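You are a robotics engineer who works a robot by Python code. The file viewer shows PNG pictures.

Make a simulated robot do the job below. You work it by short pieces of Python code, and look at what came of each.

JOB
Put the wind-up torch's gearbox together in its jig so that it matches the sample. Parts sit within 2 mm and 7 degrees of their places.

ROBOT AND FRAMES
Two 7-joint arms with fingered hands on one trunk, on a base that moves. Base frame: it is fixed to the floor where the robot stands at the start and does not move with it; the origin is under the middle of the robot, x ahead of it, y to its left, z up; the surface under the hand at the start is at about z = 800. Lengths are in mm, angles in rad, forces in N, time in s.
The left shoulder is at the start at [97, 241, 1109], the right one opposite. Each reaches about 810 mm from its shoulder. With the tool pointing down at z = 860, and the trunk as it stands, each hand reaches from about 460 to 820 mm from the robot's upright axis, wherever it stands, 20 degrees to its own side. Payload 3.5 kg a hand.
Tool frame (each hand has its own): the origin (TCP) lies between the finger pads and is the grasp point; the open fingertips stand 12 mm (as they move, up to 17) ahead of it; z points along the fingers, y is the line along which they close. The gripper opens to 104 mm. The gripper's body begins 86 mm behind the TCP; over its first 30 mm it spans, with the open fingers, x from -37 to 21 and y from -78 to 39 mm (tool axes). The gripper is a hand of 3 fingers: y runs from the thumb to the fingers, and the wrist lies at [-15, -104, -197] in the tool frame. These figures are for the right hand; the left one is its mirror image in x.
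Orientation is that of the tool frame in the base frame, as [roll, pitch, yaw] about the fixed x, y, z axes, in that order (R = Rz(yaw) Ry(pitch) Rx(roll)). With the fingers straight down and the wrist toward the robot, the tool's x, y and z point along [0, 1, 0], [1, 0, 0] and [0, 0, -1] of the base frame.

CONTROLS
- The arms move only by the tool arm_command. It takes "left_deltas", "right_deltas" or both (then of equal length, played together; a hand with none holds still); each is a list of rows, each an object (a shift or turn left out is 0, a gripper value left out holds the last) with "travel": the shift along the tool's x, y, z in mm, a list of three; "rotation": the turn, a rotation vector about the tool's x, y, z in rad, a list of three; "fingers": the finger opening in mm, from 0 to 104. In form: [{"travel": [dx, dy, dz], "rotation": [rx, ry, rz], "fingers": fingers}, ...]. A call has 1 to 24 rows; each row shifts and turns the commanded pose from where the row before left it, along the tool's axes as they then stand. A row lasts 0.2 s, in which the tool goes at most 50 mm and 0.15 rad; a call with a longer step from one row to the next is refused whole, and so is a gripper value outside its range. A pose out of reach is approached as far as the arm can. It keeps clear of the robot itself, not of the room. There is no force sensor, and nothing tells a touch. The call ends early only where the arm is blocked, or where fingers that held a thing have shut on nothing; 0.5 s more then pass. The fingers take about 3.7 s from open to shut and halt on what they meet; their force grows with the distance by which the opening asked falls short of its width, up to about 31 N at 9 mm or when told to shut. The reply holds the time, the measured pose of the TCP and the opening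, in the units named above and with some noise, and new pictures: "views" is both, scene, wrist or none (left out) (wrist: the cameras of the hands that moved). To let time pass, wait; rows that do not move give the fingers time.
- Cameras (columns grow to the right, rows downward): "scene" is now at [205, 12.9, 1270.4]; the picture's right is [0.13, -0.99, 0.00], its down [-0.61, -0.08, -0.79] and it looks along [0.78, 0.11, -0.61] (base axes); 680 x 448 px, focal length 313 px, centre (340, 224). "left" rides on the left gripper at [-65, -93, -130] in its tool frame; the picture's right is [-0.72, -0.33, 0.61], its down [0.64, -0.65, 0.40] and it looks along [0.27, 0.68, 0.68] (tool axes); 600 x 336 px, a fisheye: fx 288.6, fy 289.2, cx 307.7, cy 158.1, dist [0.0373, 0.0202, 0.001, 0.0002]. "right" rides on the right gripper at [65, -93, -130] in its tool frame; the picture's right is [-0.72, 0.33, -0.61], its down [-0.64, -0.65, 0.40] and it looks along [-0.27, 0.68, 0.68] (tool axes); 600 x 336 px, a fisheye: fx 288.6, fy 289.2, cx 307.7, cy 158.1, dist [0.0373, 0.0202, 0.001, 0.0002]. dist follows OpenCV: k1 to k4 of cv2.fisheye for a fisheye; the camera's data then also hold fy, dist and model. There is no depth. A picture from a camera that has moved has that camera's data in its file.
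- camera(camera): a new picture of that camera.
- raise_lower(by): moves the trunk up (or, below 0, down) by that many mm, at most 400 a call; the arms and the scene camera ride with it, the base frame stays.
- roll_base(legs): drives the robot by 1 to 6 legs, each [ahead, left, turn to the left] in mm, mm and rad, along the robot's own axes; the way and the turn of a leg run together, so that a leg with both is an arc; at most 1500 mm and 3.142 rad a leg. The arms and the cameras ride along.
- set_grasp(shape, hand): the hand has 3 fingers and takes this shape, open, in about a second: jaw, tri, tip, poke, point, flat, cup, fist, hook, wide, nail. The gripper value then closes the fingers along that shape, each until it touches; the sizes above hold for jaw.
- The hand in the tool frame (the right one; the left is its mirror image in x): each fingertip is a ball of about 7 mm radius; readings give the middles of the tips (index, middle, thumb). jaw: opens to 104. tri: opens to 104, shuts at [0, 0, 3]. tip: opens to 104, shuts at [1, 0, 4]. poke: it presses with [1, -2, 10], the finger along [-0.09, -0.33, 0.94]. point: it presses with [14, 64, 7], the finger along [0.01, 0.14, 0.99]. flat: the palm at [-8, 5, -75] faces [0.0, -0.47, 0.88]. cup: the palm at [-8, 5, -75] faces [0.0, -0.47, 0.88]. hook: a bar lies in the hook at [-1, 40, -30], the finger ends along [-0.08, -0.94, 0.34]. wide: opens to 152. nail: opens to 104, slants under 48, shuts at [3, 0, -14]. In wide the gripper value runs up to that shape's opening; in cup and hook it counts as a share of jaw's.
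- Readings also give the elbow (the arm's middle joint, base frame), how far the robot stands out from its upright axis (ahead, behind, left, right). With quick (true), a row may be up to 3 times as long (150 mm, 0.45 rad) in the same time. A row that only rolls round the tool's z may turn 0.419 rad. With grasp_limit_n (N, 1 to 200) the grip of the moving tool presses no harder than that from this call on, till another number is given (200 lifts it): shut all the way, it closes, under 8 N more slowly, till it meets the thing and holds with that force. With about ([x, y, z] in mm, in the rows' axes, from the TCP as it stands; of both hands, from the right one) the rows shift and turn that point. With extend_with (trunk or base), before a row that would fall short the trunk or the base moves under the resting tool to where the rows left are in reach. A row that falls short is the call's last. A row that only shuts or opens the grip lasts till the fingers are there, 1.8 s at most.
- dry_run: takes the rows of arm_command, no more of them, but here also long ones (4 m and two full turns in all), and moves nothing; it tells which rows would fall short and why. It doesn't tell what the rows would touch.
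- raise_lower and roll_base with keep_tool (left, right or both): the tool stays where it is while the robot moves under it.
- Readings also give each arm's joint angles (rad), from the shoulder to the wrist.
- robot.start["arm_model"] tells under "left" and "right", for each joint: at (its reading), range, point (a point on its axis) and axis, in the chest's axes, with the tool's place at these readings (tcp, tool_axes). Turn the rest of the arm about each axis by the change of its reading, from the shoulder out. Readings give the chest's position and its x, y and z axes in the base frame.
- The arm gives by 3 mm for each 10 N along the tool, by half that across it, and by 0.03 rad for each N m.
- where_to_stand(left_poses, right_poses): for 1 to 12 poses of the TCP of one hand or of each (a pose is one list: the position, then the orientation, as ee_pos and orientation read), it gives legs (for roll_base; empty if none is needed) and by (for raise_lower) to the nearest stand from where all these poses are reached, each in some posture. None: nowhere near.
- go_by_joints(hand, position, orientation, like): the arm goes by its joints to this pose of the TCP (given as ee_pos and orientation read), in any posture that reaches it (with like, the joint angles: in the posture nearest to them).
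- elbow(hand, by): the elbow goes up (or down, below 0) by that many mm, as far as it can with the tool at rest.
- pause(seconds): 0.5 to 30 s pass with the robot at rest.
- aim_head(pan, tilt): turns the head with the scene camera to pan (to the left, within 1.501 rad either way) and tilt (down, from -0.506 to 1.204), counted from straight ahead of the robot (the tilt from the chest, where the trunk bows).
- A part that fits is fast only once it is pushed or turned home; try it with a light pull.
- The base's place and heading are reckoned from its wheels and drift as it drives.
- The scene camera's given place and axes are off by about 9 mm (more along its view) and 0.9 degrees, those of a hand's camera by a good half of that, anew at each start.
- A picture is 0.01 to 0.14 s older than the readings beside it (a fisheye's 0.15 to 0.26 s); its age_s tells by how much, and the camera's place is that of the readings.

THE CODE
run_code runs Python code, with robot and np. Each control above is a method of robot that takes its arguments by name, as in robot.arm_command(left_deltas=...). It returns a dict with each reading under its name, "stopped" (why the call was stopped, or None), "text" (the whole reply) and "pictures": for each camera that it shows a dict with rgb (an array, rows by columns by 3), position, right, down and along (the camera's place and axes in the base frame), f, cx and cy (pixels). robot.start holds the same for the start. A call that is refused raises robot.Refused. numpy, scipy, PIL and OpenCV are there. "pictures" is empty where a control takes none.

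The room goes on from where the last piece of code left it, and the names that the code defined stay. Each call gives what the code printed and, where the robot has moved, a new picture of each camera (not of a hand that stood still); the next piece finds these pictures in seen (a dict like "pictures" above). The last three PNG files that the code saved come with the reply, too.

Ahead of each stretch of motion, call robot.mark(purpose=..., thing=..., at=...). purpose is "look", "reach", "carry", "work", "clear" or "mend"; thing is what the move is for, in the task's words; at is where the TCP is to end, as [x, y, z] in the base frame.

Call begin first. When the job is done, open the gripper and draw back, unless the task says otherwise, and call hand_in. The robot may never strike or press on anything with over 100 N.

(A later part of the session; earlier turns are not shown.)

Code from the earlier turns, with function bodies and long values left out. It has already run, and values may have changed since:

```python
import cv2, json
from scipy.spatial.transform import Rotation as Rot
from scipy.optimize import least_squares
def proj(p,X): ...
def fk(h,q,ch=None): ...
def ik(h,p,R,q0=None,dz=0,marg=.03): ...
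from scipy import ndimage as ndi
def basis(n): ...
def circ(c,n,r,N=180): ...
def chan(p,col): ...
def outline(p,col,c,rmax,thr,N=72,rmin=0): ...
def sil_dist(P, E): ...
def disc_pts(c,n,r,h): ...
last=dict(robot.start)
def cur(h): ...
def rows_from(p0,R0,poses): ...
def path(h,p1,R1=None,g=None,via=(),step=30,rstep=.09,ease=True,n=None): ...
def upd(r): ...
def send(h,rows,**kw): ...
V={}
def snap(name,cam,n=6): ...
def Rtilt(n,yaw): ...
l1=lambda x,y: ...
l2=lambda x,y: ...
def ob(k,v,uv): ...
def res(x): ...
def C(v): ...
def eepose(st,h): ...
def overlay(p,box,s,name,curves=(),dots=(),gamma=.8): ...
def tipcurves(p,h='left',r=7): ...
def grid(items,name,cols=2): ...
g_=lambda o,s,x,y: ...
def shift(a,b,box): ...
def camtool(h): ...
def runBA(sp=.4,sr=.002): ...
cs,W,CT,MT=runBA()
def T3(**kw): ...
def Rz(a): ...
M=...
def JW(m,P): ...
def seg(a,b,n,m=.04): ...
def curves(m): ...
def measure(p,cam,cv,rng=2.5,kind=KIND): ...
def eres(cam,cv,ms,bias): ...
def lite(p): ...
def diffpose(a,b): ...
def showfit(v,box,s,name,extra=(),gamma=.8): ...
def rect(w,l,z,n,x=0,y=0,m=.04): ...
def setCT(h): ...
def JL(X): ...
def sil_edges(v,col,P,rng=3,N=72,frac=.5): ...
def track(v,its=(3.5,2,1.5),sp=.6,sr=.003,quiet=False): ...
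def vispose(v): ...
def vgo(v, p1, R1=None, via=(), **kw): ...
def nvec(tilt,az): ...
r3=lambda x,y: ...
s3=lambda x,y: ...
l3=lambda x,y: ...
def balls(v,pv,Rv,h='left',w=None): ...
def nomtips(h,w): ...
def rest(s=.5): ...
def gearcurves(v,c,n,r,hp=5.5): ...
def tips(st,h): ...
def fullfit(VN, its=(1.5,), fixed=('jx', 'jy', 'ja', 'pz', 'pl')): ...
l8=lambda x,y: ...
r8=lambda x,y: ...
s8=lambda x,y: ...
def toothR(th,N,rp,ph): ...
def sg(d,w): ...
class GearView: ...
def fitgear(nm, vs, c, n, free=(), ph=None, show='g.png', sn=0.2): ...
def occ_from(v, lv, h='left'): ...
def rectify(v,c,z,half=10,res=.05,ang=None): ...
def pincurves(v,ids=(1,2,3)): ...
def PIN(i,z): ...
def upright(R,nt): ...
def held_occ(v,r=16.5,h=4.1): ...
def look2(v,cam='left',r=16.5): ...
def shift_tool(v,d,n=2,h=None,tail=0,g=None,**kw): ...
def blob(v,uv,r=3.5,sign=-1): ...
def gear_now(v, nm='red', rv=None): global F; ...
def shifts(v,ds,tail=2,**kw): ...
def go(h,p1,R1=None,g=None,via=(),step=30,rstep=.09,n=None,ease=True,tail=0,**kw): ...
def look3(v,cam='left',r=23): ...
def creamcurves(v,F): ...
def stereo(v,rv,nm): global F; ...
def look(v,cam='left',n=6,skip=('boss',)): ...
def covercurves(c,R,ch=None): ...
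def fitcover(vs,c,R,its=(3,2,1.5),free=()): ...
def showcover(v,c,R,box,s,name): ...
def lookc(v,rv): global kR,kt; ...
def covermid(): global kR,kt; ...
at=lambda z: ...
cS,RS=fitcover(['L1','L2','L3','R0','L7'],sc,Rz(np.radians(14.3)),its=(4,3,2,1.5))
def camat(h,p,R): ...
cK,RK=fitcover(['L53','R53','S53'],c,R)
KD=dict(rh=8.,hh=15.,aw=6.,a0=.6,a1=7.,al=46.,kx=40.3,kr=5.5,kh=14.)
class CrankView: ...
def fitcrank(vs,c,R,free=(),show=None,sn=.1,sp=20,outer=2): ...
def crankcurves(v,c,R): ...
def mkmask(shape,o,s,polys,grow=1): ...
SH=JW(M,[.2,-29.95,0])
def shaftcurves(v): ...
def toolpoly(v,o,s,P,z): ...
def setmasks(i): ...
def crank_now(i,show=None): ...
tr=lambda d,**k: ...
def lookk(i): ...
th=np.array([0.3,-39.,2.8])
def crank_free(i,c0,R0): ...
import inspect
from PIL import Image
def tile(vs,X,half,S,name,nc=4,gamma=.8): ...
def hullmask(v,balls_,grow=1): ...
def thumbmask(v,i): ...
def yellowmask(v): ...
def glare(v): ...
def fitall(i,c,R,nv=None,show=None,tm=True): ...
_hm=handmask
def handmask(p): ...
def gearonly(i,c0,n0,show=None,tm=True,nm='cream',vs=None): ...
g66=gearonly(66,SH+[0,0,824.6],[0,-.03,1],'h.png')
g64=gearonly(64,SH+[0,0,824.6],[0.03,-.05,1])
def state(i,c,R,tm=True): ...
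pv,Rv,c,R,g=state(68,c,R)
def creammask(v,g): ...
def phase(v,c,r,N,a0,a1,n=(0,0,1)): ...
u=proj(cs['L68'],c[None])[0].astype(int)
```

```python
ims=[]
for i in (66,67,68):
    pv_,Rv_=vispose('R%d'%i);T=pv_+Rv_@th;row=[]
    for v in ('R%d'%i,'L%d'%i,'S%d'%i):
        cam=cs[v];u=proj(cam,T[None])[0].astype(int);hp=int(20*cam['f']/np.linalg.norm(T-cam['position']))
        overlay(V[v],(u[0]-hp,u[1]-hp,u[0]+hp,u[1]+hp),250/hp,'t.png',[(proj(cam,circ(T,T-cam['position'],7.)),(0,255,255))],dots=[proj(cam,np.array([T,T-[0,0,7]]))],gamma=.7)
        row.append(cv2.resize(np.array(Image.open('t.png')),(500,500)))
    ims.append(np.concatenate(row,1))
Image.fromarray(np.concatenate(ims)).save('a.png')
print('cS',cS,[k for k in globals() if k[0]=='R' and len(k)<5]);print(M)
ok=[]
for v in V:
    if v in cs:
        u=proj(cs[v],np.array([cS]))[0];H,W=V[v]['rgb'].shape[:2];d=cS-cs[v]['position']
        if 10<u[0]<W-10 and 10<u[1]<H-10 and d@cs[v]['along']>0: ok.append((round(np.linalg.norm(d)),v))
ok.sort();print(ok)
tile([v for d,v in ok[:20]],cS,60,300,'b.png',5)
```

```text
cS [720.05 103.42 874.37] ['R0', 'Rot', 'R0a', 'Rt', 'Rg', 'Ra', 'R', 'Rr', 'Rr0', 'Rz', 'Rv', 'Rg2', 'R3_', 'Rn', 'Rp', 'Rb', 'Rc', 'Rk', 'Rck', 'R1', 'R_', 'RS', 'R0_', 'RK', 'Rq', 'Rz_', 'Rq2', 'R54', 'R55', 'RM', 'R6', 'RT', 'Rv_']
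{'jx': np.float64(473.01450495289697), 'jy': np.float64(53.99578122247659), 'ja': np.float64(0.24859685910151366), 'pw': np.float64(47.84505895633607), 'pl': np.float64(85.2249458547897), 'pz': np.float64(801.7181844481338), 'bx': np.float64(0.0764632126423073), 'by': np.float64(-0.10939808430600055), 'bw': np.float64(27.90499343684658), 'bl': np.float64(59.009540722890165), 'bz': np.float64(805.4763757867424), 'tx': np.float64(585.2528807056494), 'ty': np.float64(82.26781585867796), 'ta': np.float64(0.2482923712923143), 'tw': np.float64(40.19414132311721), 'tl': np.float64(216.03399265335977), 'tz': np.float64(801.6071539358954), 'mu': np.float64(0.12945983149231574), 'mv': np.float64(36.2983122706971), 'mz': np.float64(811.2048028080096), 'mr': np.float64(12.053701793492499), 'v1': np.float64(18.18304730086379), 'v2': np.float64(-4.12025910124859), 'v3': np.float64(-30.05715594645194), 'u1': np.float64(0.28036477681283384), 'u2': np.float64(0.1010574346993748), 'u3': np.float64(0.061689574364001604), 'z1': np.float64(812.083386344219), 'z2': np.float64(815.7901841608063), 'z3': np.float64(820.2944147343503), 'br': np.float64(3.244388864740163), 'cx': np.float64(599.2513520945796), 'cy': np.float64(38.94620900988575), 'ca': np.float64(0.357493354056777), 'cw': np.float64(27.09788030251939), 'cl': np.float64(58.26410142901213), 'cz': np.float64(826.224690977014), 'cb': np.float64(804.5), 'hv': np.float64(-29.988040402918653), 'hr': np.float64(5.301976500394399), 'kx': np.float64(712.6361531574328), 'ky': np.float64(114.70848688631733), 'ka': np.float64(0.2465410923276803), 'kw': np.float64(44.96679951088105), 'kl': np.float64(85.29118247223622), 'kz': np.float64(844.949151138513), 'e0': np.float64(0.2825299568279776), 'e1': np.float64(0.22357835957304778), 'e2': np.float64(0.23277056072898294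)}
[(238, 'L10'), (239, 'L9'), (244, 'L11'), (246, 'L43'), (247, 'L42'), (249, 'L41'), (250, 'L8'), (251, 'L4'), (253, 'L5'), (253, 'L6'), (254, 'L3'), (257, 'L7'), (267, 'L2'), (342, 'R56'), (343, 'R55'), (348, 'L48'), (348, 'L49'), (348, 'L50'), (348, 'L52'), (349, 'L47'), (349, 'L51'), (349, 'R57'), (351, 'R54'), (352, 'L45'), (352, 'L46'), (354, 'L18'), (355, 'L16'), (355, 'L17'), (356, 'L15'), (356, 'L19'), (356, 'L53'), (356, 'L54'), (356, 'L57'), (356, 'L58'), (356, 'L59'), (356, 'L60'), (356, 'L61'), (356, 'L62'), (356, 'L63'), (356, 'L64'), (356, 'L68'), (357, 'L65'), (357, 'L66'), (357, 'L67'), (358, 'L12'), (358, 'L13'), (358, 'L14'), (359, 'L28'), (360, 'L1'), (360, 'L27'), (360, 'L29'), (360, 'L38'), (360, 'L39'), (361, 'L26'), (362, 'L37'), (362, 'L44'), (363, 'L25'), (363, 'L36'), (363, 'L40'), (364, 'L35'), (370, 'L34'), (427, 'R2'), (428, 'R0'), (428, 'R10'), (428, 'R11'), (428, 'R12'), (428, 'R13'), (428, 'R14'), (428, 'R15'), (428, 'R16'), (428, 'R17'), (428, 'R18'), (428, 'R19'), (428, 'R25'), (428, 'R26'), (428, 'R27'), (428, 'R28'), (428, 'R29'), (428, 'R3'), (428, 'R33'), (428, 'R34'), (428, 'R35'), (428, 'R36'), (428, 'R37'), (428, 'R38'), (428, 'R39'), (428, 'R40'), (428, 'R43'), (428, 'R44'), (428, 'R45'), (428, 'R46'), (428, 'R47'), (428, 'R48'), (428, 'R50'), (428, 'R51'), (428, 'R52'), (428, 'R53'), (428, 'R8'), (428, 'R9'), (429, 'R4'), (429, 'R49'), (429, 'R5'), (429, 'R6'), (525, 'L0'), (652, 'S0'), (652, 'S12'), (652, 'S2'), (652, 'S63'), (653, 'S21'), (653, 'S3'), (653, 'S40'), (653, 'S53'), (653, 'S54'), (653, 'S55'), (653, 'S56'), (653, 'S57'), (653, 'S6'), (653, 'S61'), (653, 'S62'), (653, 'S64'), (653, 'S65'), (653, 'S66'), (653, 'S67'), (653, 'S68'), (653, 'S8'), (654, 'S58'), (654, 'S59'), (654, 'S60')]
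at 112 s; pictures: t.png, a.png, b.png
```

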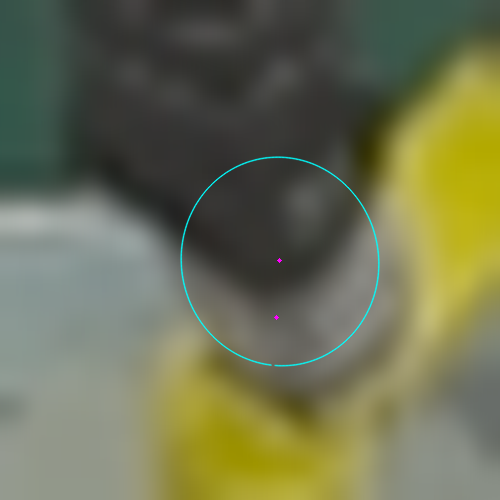

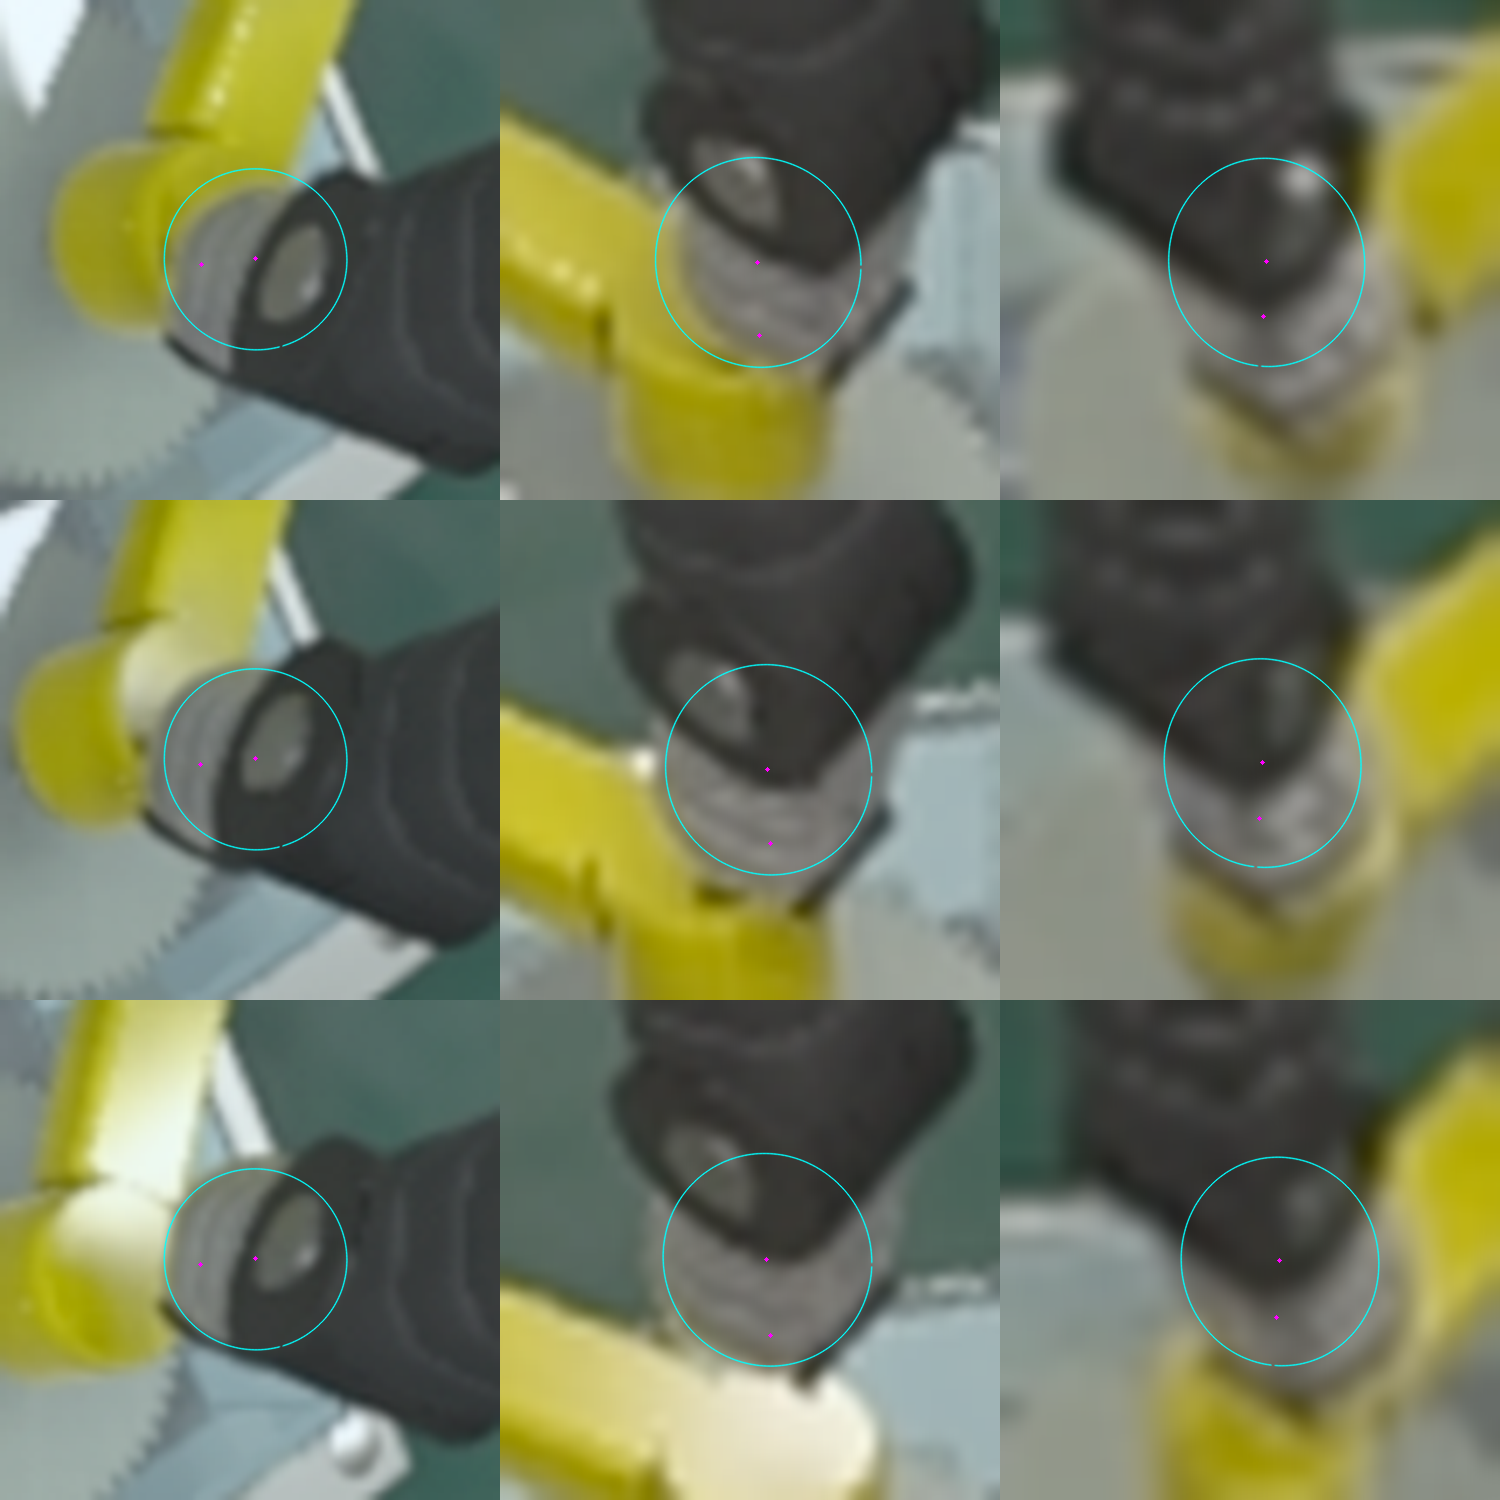

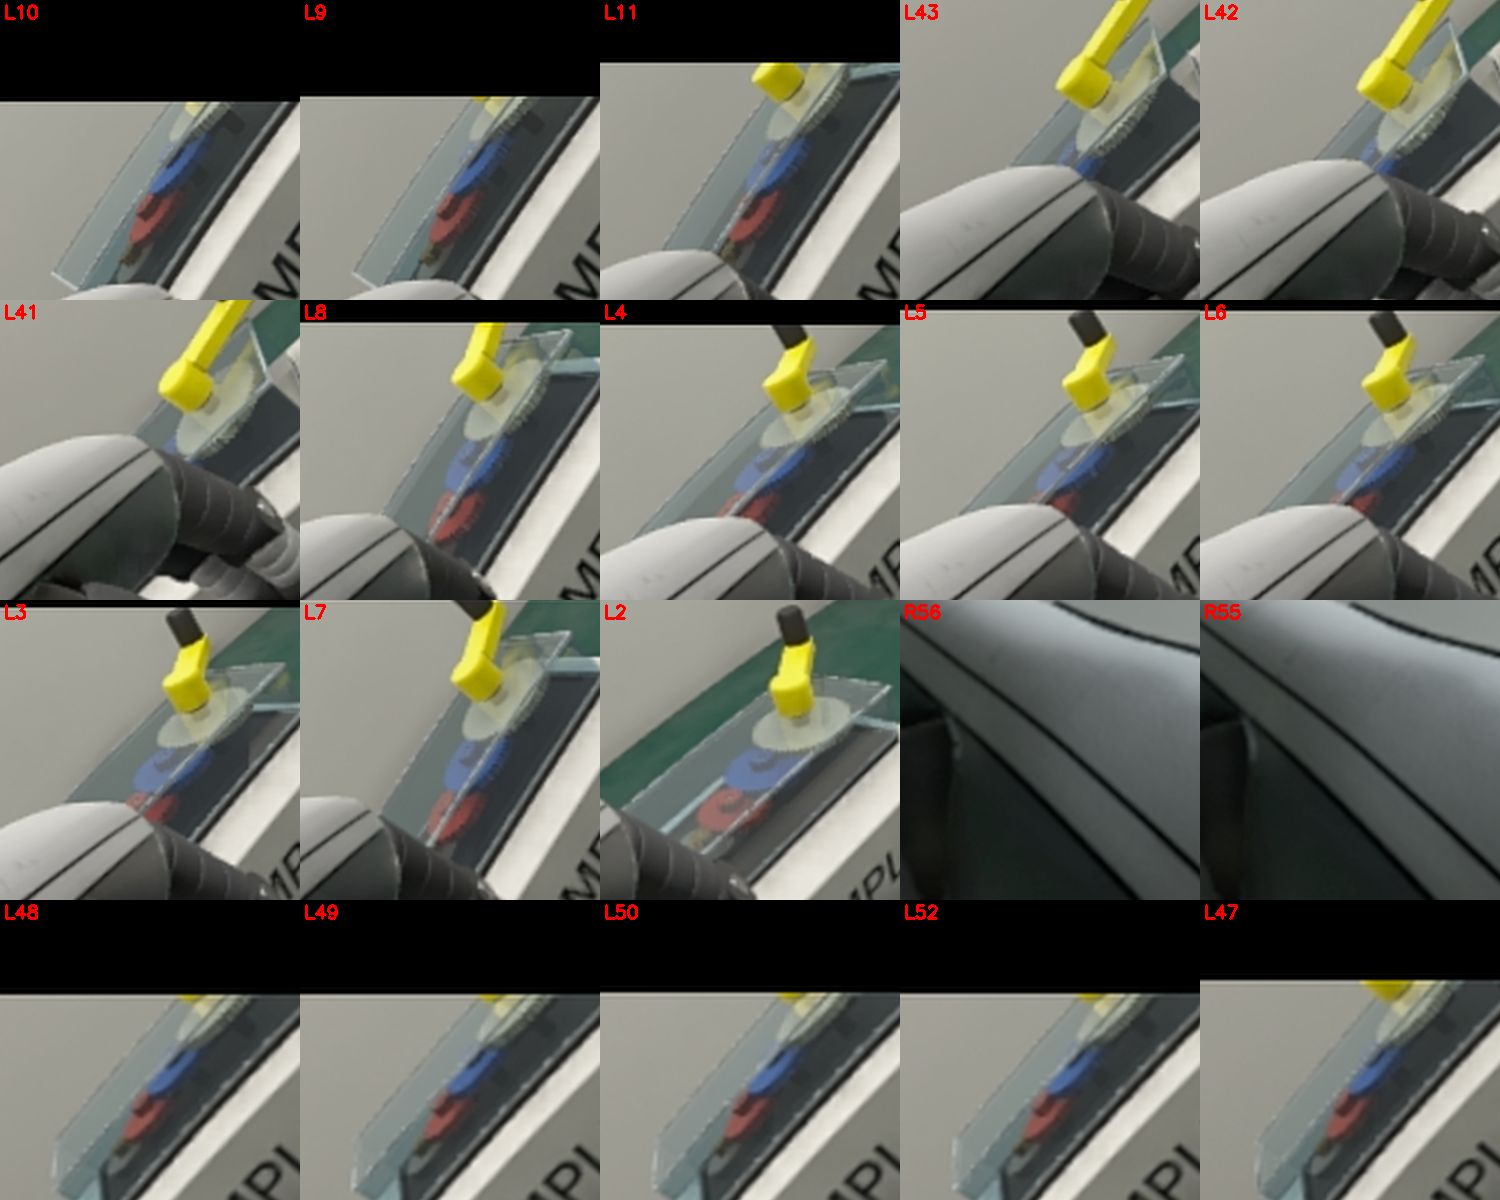

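```python
ax=cS+RS@[0,-30,0];print(ax)
vsS=['L2','L3','L5','L7','L41','L43']
for v in vsS: V[v]['xmask']=cv2.dilate((((V[v]['rgb'][...,1].astype(float)-V[v]['rgb'][...,2])>70)).astype(np.uint8),np.ones((3,3),np.uint8))
gS=fitgear('cream',vsS,ax-[0,0,6],[0,0,1],show=None,sn=.003)
for v in vsS: V[v]['xmask']=None
kS,RkS=fitcrank(vsS,ax+[0,0,14.6],Rz(np.radians(-40.3)),sn=.01,outer=3)
print(kS-gS['c'])
ims=[]
for v in vsS:
    cam=cs[v];X=ax+[0,0,3];u=proj(cam,X[None])[0].astype(int);hp=32
    overlay(V[v],(u[0]-hp,u[1]-hp,u[0]+hp,u[1]+hp),9,'a.png',crankcurves(v,kS,RkS)[:2]+[(proj(cam,circ(gS['c'],[0,0,1],21.5)),(0,255,255)),(proj(cam,circ(ax,[0,0,1],5.3)),(255,0,0))],gamma=1.2)
    ims.append(np.array(Image.open('a.png')))
Image.fromarray(np.concatenate([np.concatenate(ims[:3],1),np.concatenate(ims[3:],1)])).save('a.png')
```

```text
[727.83  74.45 874.33]
cream ['L2', 'L3', 'L5', 'L7', 'L41', 'L43'] c [727.9   74.52 868.69] tilt [-0.49 -0.22] ph [1.67 0.  ] {} rms 6.10
crank ['L2', 'L3', 'L5', 'L7', 'L41', 'L43'] [727.57  74.49 889.03] [  0.77  -0.78 -39.43] rms 7.7 {}
[-0.33 -0.03 20.34]
at 112 s; pictures: a.png
```

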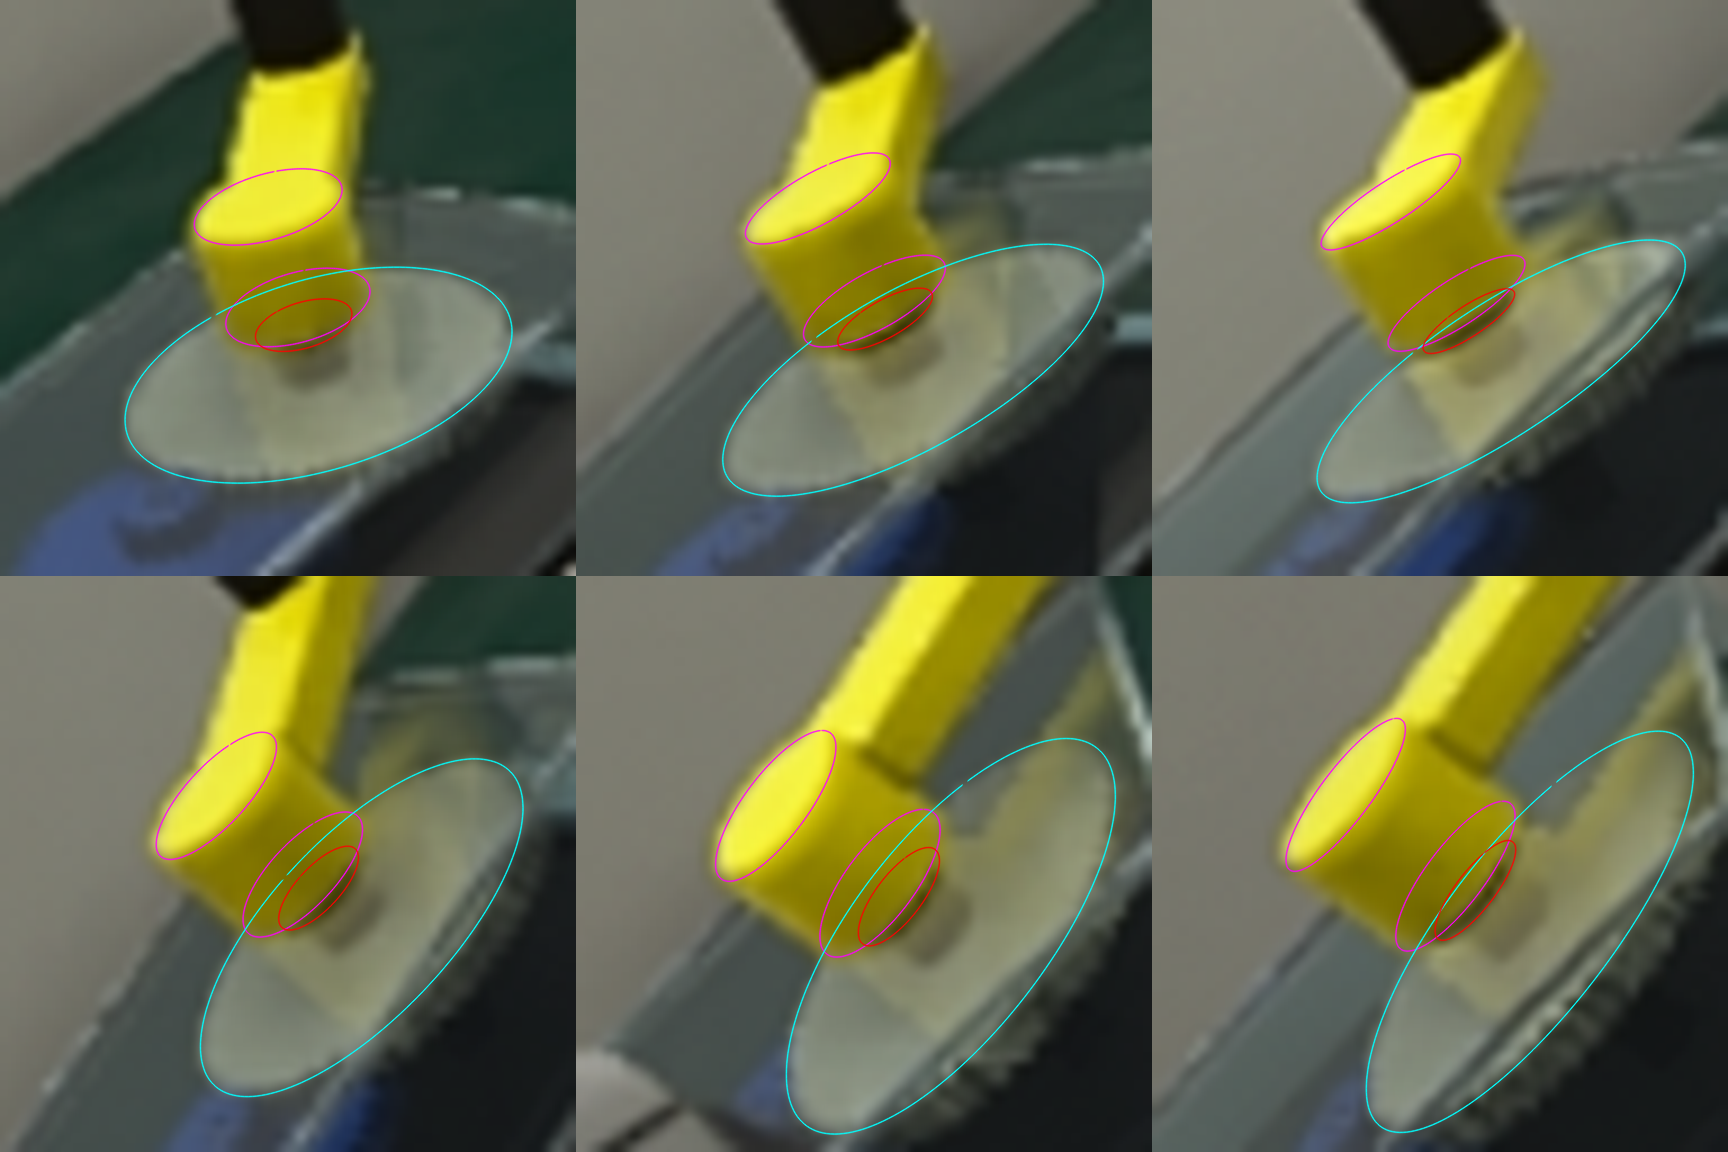

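```python
T=pv+Rv@th;d=(c-T)*[1,1,0];print(T,c,d)
robot.mark(purpose="work",thing="crank",at=[float(pv[0]+d[0]),float(pv[1]+d[1]),856.0])
shifts('R68',[d*.5+[0,0,-1.5],d*.5+[0,0,-2],[0,0,-2],[0,0,-2],[0,0,-2],[0,0,-2],[0,0,-2],[0,0,-2],[0,0,-1.5],[0,0,-1]],tail=4)
pv,Rv,c,R,g=state(69,c-[1,-1,.5],R)
```

```text
[482.21  23.66 862.58] [482.44  24.33 846.14] [ 0.23  0.67 -0.  ]
t 114.5 right [511.3, -1.6, 859.4] [3.14, 0.108, 0.819] w 64.4 stop None
R69 n 125 mad 0.067 [-0.79  0.29  1.1   0.08  0.09  0.23]
  vis [510.95  -1.33 858.72] [179.77   6.08  46.87] d [-0.35  0.27 -0.68]
L69 n 219 mad 0.121 [ 0.68  2.66  1.93  0.36  0.2  -0.19]
  vis [571.21 255.39 950.42] [179.97   0.44  54.93] d [ 2.21  1.39 -3.78]
S69 n 164 mad 0.100 [ 0.08 -0.04 -0.27  0.    0.01  0.01]
cover ['R69', 'L69', 'S69'] c [  0.25  -0.14 830.88] rot [ 0.07  0.13 -0.3 ] hole [  0.1  -30.12 830.84] n 281 mad 0.23 []
crank ['R69', 'L69', 'S69'] [480.38  26.47 846.8 ] [  1.66   0.28 -31.89] rms 9.5 {}
   top [  0.37 -28.5  846.8 ] bottom [  0.58 -28.21 834.43] tilt [-0.64 -1.55] thumb [  0.32 -29.74 855.68] [-1.0, -40.3, 3.0]
cream ['R69', 'L69', 'S69'] c [480.68  24.86 823.77] tilt [-0.63  0.05] ph [-0.33  0.  ] {} rms 3.65
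   gear [  0.26 -30.13 823.77]
at 114 s; pictures: scene, right, a.png
```

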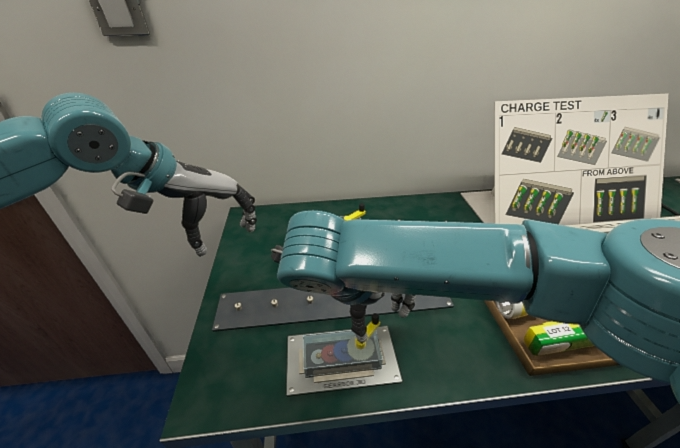

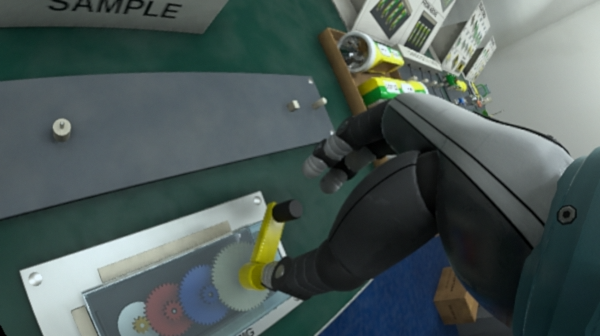

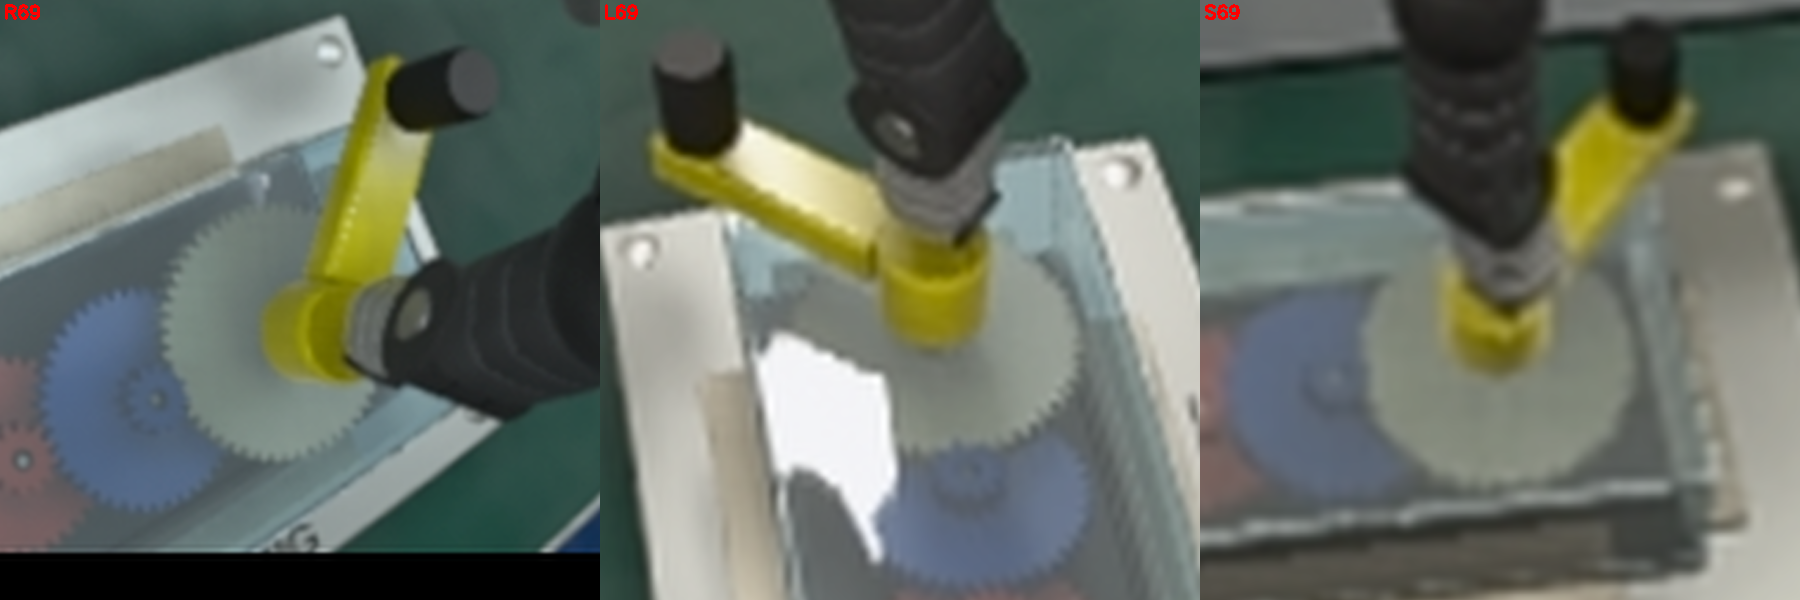

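```python
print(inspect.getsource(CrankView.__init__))
def axfit(vs,g,yaw,h0=21.):
    n=g['n'];x=np.array([h0,np.radians(yaw),0,0])
    def unp(x):
        Rt=Rot.from_rotvec(np.cross([0,0,1],n)).as_matrix();Rk=Rt@Rz(x[1])@Rot.from_rotvec([x[2],x[3],0]).as_matrix();return KD,g['c']+n*(x[0]-6)+Rk[:,2]*6,Rk
    st=np.array([.12,.004,.008,.004])
    for it in range(3):
        gv=[CrankView(v,*unp(x)[1:]) for v in vs]
        f=lambda x:np.concatenate([w.res(*unp(x))/6 for w in gv]+[x[2:]/.02])
        jac=lambda x:np.array([(f(x+d)-f(x-d))/(2*d.max()) for d in np.diag(st)]).T
        s=least_squares(f,x,jac=jac,x_scale=st*5,loss='soft_l1',max_nfev=9);x=s.x
    print(vs,'h %.2f'%x[0],'yaw,roll,pitch',np.degrees(x[1:]),'rms %.1f'%(6*np.std(s.fun)));return unp(x)[1:]
g69=g;g68=gearonly(68,SH+[0,0,824.6],[.05,-.05,1])
for v in ('R64','R66','R67'): V[v]['mask']=V['R69']['mask']
ims=[]
for i,gg,yw in ((64,g64,-38),(66,g66,-38),(68,g68,-31.4),(69,g69,-31.9)):
    for v in ('L%d'%i,'S%d'%i): V[v]['mask']=thumbmask(v,i)
    row=[]
    for v in ('R%d'%i,'L%d'%i):
        cc_,RR_=axfit([v],gg,yw)
        cam=cs[v];u=proj(cam,(SH+[3,0,835])[None])[0].astype(int);hp=36 if v[0]=='R' else 28
        overlay(V[v],(u[0]-hp,u[1]-hp,u[0]+hp,u[1]+hp),225/hp,'a.png',crankcurves(v,cc_,RR_)[:2]+[(proj(cam,circ(gg['c'],gg['n'],21.5)),(0,255,255))],gamma=1)
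        row.append(cv2.resize(np.array(Image.open('a.png')),(450,450)))
    ims.append(np.concatenate(row))
Image.fromarray(np.concatenate(ims,1)).save('a.png')
```

```text
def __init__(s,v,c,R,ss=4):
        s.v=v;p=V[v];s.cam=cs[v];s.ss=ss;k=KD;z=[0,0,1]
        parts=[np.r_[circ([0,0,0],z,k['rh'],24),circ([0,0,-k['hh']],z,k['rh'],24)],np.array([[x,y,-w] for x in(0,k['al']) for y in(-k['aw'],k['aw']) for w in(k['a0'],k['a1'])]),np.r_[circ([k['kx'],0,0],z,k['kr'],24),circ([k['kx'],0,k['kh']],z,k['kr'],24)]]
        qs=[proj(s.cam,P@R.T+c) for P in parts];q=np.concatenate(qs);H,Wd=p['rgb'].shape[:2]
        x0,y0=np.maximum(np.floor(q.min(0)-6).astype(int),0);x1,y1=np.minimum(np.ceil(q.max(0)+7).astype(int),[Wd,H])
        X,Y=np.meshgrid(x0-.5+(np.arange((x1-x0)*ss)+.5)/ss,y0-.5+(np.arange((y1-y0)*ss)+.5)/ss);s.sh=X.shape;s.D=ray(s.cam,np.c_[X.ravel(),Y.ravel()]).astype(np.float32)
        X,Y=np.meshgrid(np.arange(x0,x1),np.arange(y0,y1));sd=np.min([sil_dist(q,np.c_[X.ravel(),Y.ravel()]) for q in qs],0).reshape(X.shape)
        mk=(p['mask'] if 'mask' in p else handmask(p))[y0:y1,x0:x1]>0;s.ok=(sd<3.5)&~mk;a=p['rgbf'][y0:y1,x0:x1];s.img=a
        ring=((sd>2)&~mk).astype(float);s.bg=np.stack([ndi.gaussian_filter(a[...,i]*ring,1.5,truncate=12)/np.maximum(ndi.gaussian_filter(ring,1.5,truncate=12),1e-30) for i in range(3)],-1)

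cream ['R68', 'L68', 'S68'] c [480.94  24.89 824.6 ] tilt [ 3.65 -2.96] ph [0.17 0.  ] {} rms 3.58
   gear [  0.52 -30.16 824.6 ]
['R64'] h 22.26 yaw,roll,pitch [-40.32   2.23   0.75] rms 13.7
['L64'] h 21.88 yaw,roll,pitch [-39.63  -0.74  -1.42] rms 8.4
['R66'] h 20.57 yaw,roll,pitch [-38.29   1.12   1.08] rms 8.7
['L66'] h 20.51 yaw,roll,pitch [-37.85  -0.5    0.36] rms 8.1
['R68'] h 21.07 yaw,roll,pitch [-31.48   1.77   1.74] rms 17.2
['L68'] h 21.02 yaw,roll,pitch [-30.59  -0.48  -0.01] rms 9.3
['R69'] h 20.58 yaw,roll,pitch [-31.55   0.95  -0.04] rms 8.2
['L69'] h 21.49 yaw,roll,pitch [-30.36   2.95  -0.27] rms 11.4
at 114 s; pictures: a.png
```

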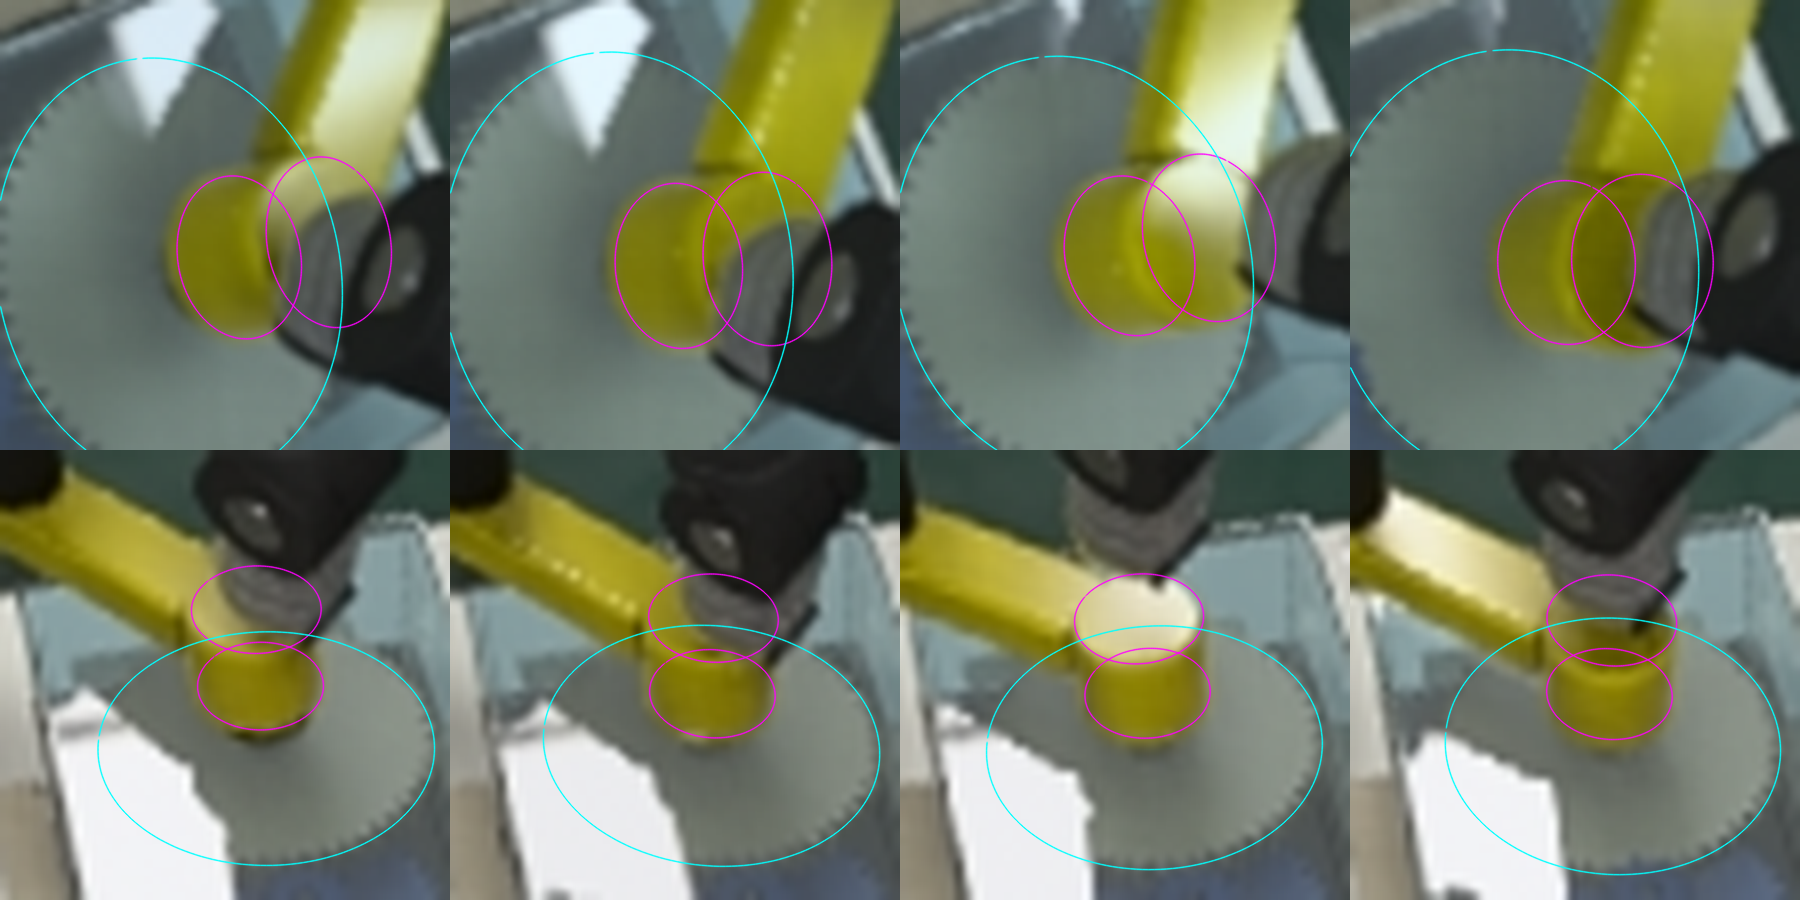

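```python
AX=np.array([480.68,24.9,0.])
yawk=-31.2
# hand orientation for a lengthwise grip: thumb, axis and the gap between the fingers on one line
Rfree=vispose('R68')[1]
dth=Rfree@(np.array([-2.7,34,4])-[0,-34,2.8]);a0=np.degrees(np.arctan2(dth[1],dth[0]));print(a0)
Rg=Rz(np.radians(yawk-a0))@Rfree
e=np.array([np.cos(np.radians(yawk)),np.sin(np.radians(yawk)),0])
pg=AX-e*15-Rg@[0,-34,2.8];pg[2]=846;print(pg,np.degrees(Rot.from_matrix(Rg).as_euler('xyz')))
p68=vispose('R68')[0];pc=p68+d+[0,0,-18]   # commanded pose in vision coordinates
W=[(pc+[-.4,.2,3],0,None),(pc+[-1,.5,7],0,None),(pc+[-1.6,.9,11],0,None),(pc+[-2.5,1.6,14.5],0,None)]
pe=pg+[0,0,16];ps=W[-1][0]
for s_ in (.15,.4,.7,.92,1): W.append((ps+(pe-ps)*s_+[0,0,2*np.sin(np.pi*s_)],s_,68))
def rowsW(pc,Rc,W,R1):
    rv=Rot.from_matrix(Rc.T@R1).as_rotvec();rows=[];p,Rr=pc,Rc
    for q,s_,g_ in W:
        Rn=Rc@Rot.from_rotvec(rv*s_).as_matrix();r={'travel':[float(a) for a in Rr.T@(q-p)],'rotation':[float(a) for a in Rot.from_matrix(Rr.T@Rn).as_rotvec()]}
        if g_ is not None: r['fingers']=g_
        rows.append(r);p,Rr=q,Rn
    return rows
robot.mark(purpose="reach",thing="crank",at=[float(a) for a in pg])
send('right',rowsW(pc,Rfree,W,Rg)+[{'travel':[0,0,0]}]*3)
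pv,Rv,c,R,g=state(70,AX+[.7,-.5,845.6],R)
axfit(['R70','L70','S70'],g,-31)
```

```text
-45.532496462500305
[497.7   16.61 846.  ] [178.22   6.52  60.97]
t 116.9 right [497.6, 15.5, 864.3] [3.11, 0.118, 1.059] w 69.1 stop None
R70 n 156 mad 0.069 [-1.42  1.39  0.89  0.07 -0.17  0.02]
  vis [497.3   16.4  861.82] [178.22   6.63  60.8 ] d [-0.3   0.9  -2.48]
L70 n 217 mad 0.122 [ 0.82  1.72  2.14  0.27  0.33 -0.17]
  vis [572.57 255.64 949.95] [-179.94    0.53   54.94] d [ 2.17  0.24 -3.05]
S70 n 173 mad 0.107 [ 0.02 -0.25 -0.23 -0.02  0.01  0.01]
cover ['R70', 'L70', 'S70'] c [  0.3   -0.14 831.5 ] rot [-0.18 -0.77  0.04] hole [  0.31 -30.13 831.59] n 327 mad 0.21 []
crank ['R70', 'L70', 'S70'] [482.5   24.59 845.73] [ -0.57   4.01 -31.86] rms 7.7 {}
   top [  1.96 -30.84 845.73] bottom [  1.27 -30.3  833.38] tilt [ 3.7  -1.63] thumb [-16.9  -14.01 857.38] [-0.3, -42.3, 3.2]
cream ['R70', 'L70', 'S70'] c [480.94  24.32 823.89] tilt [ 4.97 -0.57] ph [5.88 0.  ] {} rms 9.55
   gear [  0.38 -30.72 823.89]
['R70', 'L70', 'S70'] h 21.24 yaw,roll,pitch [-31.45   1.51  -0.95] rms 7.8
at 117 s; pictures: scene, right, a.png
```

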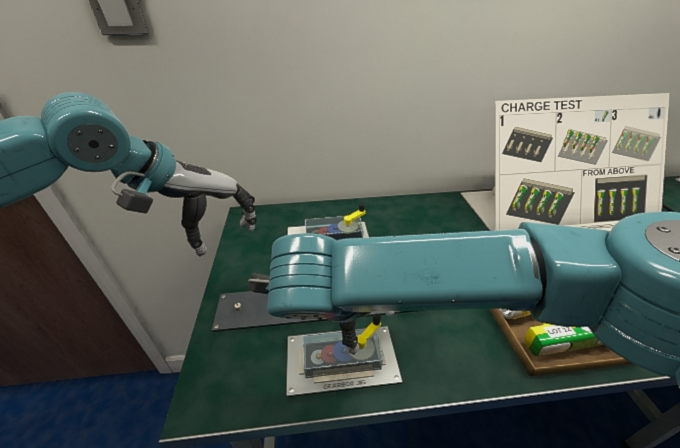

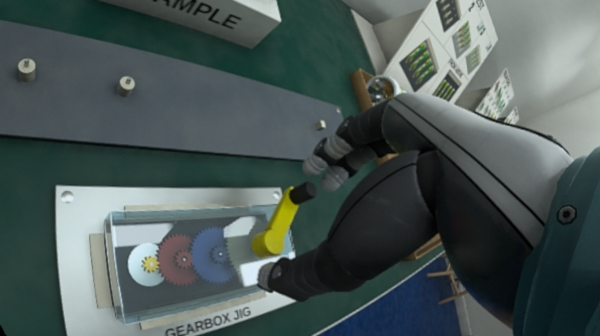

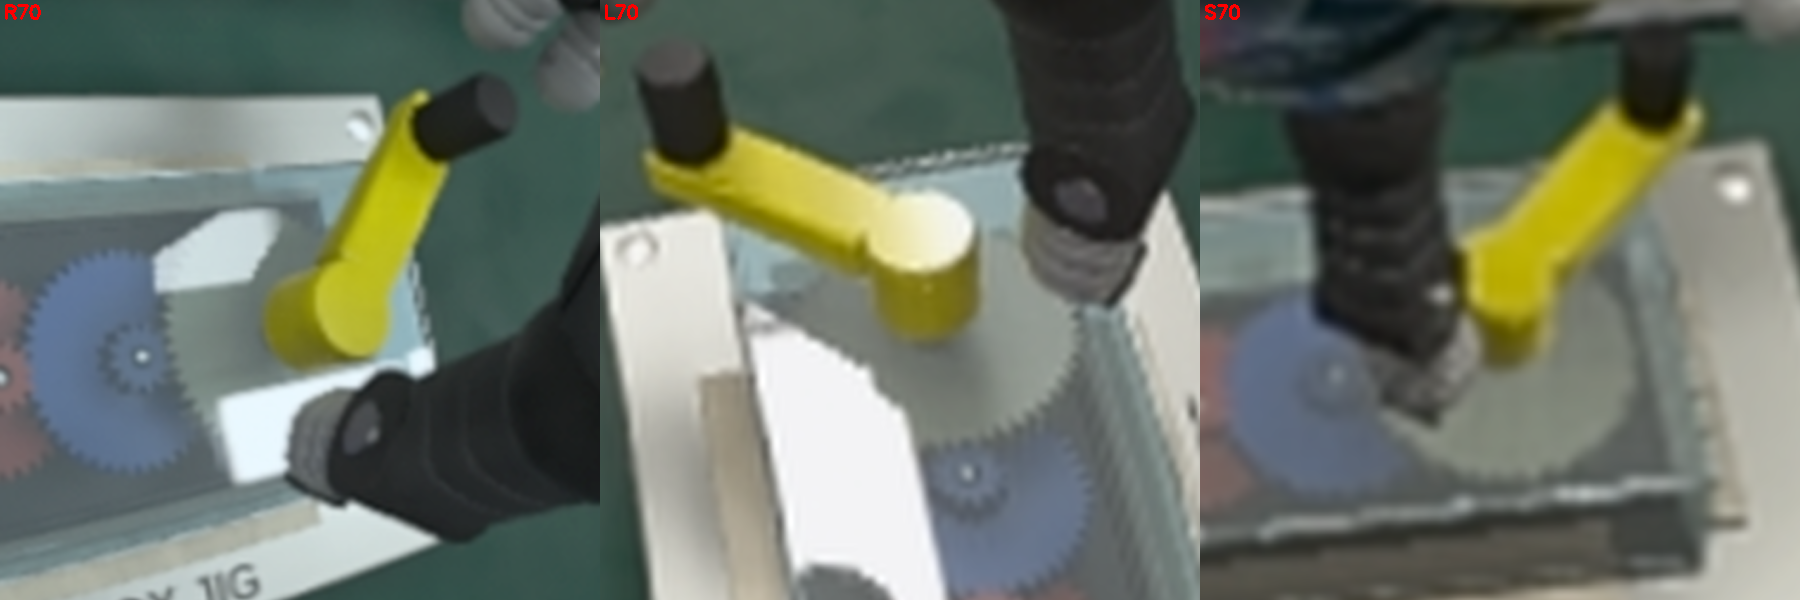

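```python
robot.mark(purpose="reach",thing="crank",at=[498,16.5,846])
dd=np.array([498.0,16.45,846.2])-pv
fr=[.08,.2,.27,.25,.14,.06]
rows=[{'travel':[float(a) for a in Rv.T@(dd*f)]} for f in fr]+[{'fingers':40}]+[{'travel':[0,0,0]}]*2
send('right',rows,grasp_limit_n=6)
def state2(i,c,R,gear=True):
    pv,Rv=lookk(i);vs=['R%d'%i,'L%d'%i,'S%d'%i];T=pv+np.array(last['right_fingertips'])@Rv.T
    for v in vs:
        m=thumbmask(v,i)|_hm(V[v])
        V[v]['mask']=m.astype(np.uint8)
    ck,Rk=fitcover(vs,cK,RK)
    c,R=fitcrank(vs,c,R,outer=3);print('   top',JL(c),'bottom',JL(c-R[:,2]*KD['hh']),'tilt',np.degrees(R[:2,2]),'tips in crank',(T-c)@R)
    g=gearonly(i,c-R[:,2]*20.8,R[:,2]) if gear else None
    tile(vs,SH+[5,0,832],50,600,'a.png',3,gamma=.85)
    return pv,Rv,c,R,g
pv,Rv,c,R,g=state2(71,c,R)
```

```text
t 119.5 right [498.0, 14.6, 847.1] [3.11, 0.118, 1.059] w 48.1 stop None
R71 n 143 mad 0.068 [-1.81  0.96  0.54 -0.05 -0.17  0.06]
  vis [498.01  16.1  846.51] [178.21   6.63  60.78] d [ 0.01  1.5  -0.59]
L71 n 218 mad 0.121 [ 0.84  1.7   2.07  0.27  0.34 -0.17]
  vis [572.59 255.6  949.78] [-179.94    0.53   54.94] d [ 2.19  0.2  -3.02]
S71 n 197 mad 0.108 [ 0.31 -0.99  0.19 -0.11 -0.01  0.03]
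cover ['R71', 'L71', 'S71'] c [  0.03   0.29 831.63] rot [-0.1  -0.76 -0.11] hole [ -0.03 -29.7  831.68] n 310 mad 0.23 []
crank ['R71', 'L71', 'S71'] [481.92  25.15 845.86] [ -1.34   3.17 -31.92] rms 10.4 {}
   top [  1.54 -30.15 845.86] bottom [  0.86 -29.86 833.5 ] tilt [ 3.4  -0.53] tips in crank [[ 49.86   7.7   -0.17]
 [ 46.48  -9.03   1.85]
 [-14.26  -0.25  -3.74]]
cream ['R71', 'L71', 'S71'] c [481.85  23.54 824.39] tilt [18.66  1.2 ] ph [4.31 0.  ] {} rms 9.20
   gear [  1.07 -31.69 824.39]
at 120 s; pictures: scene, right, a.png
```

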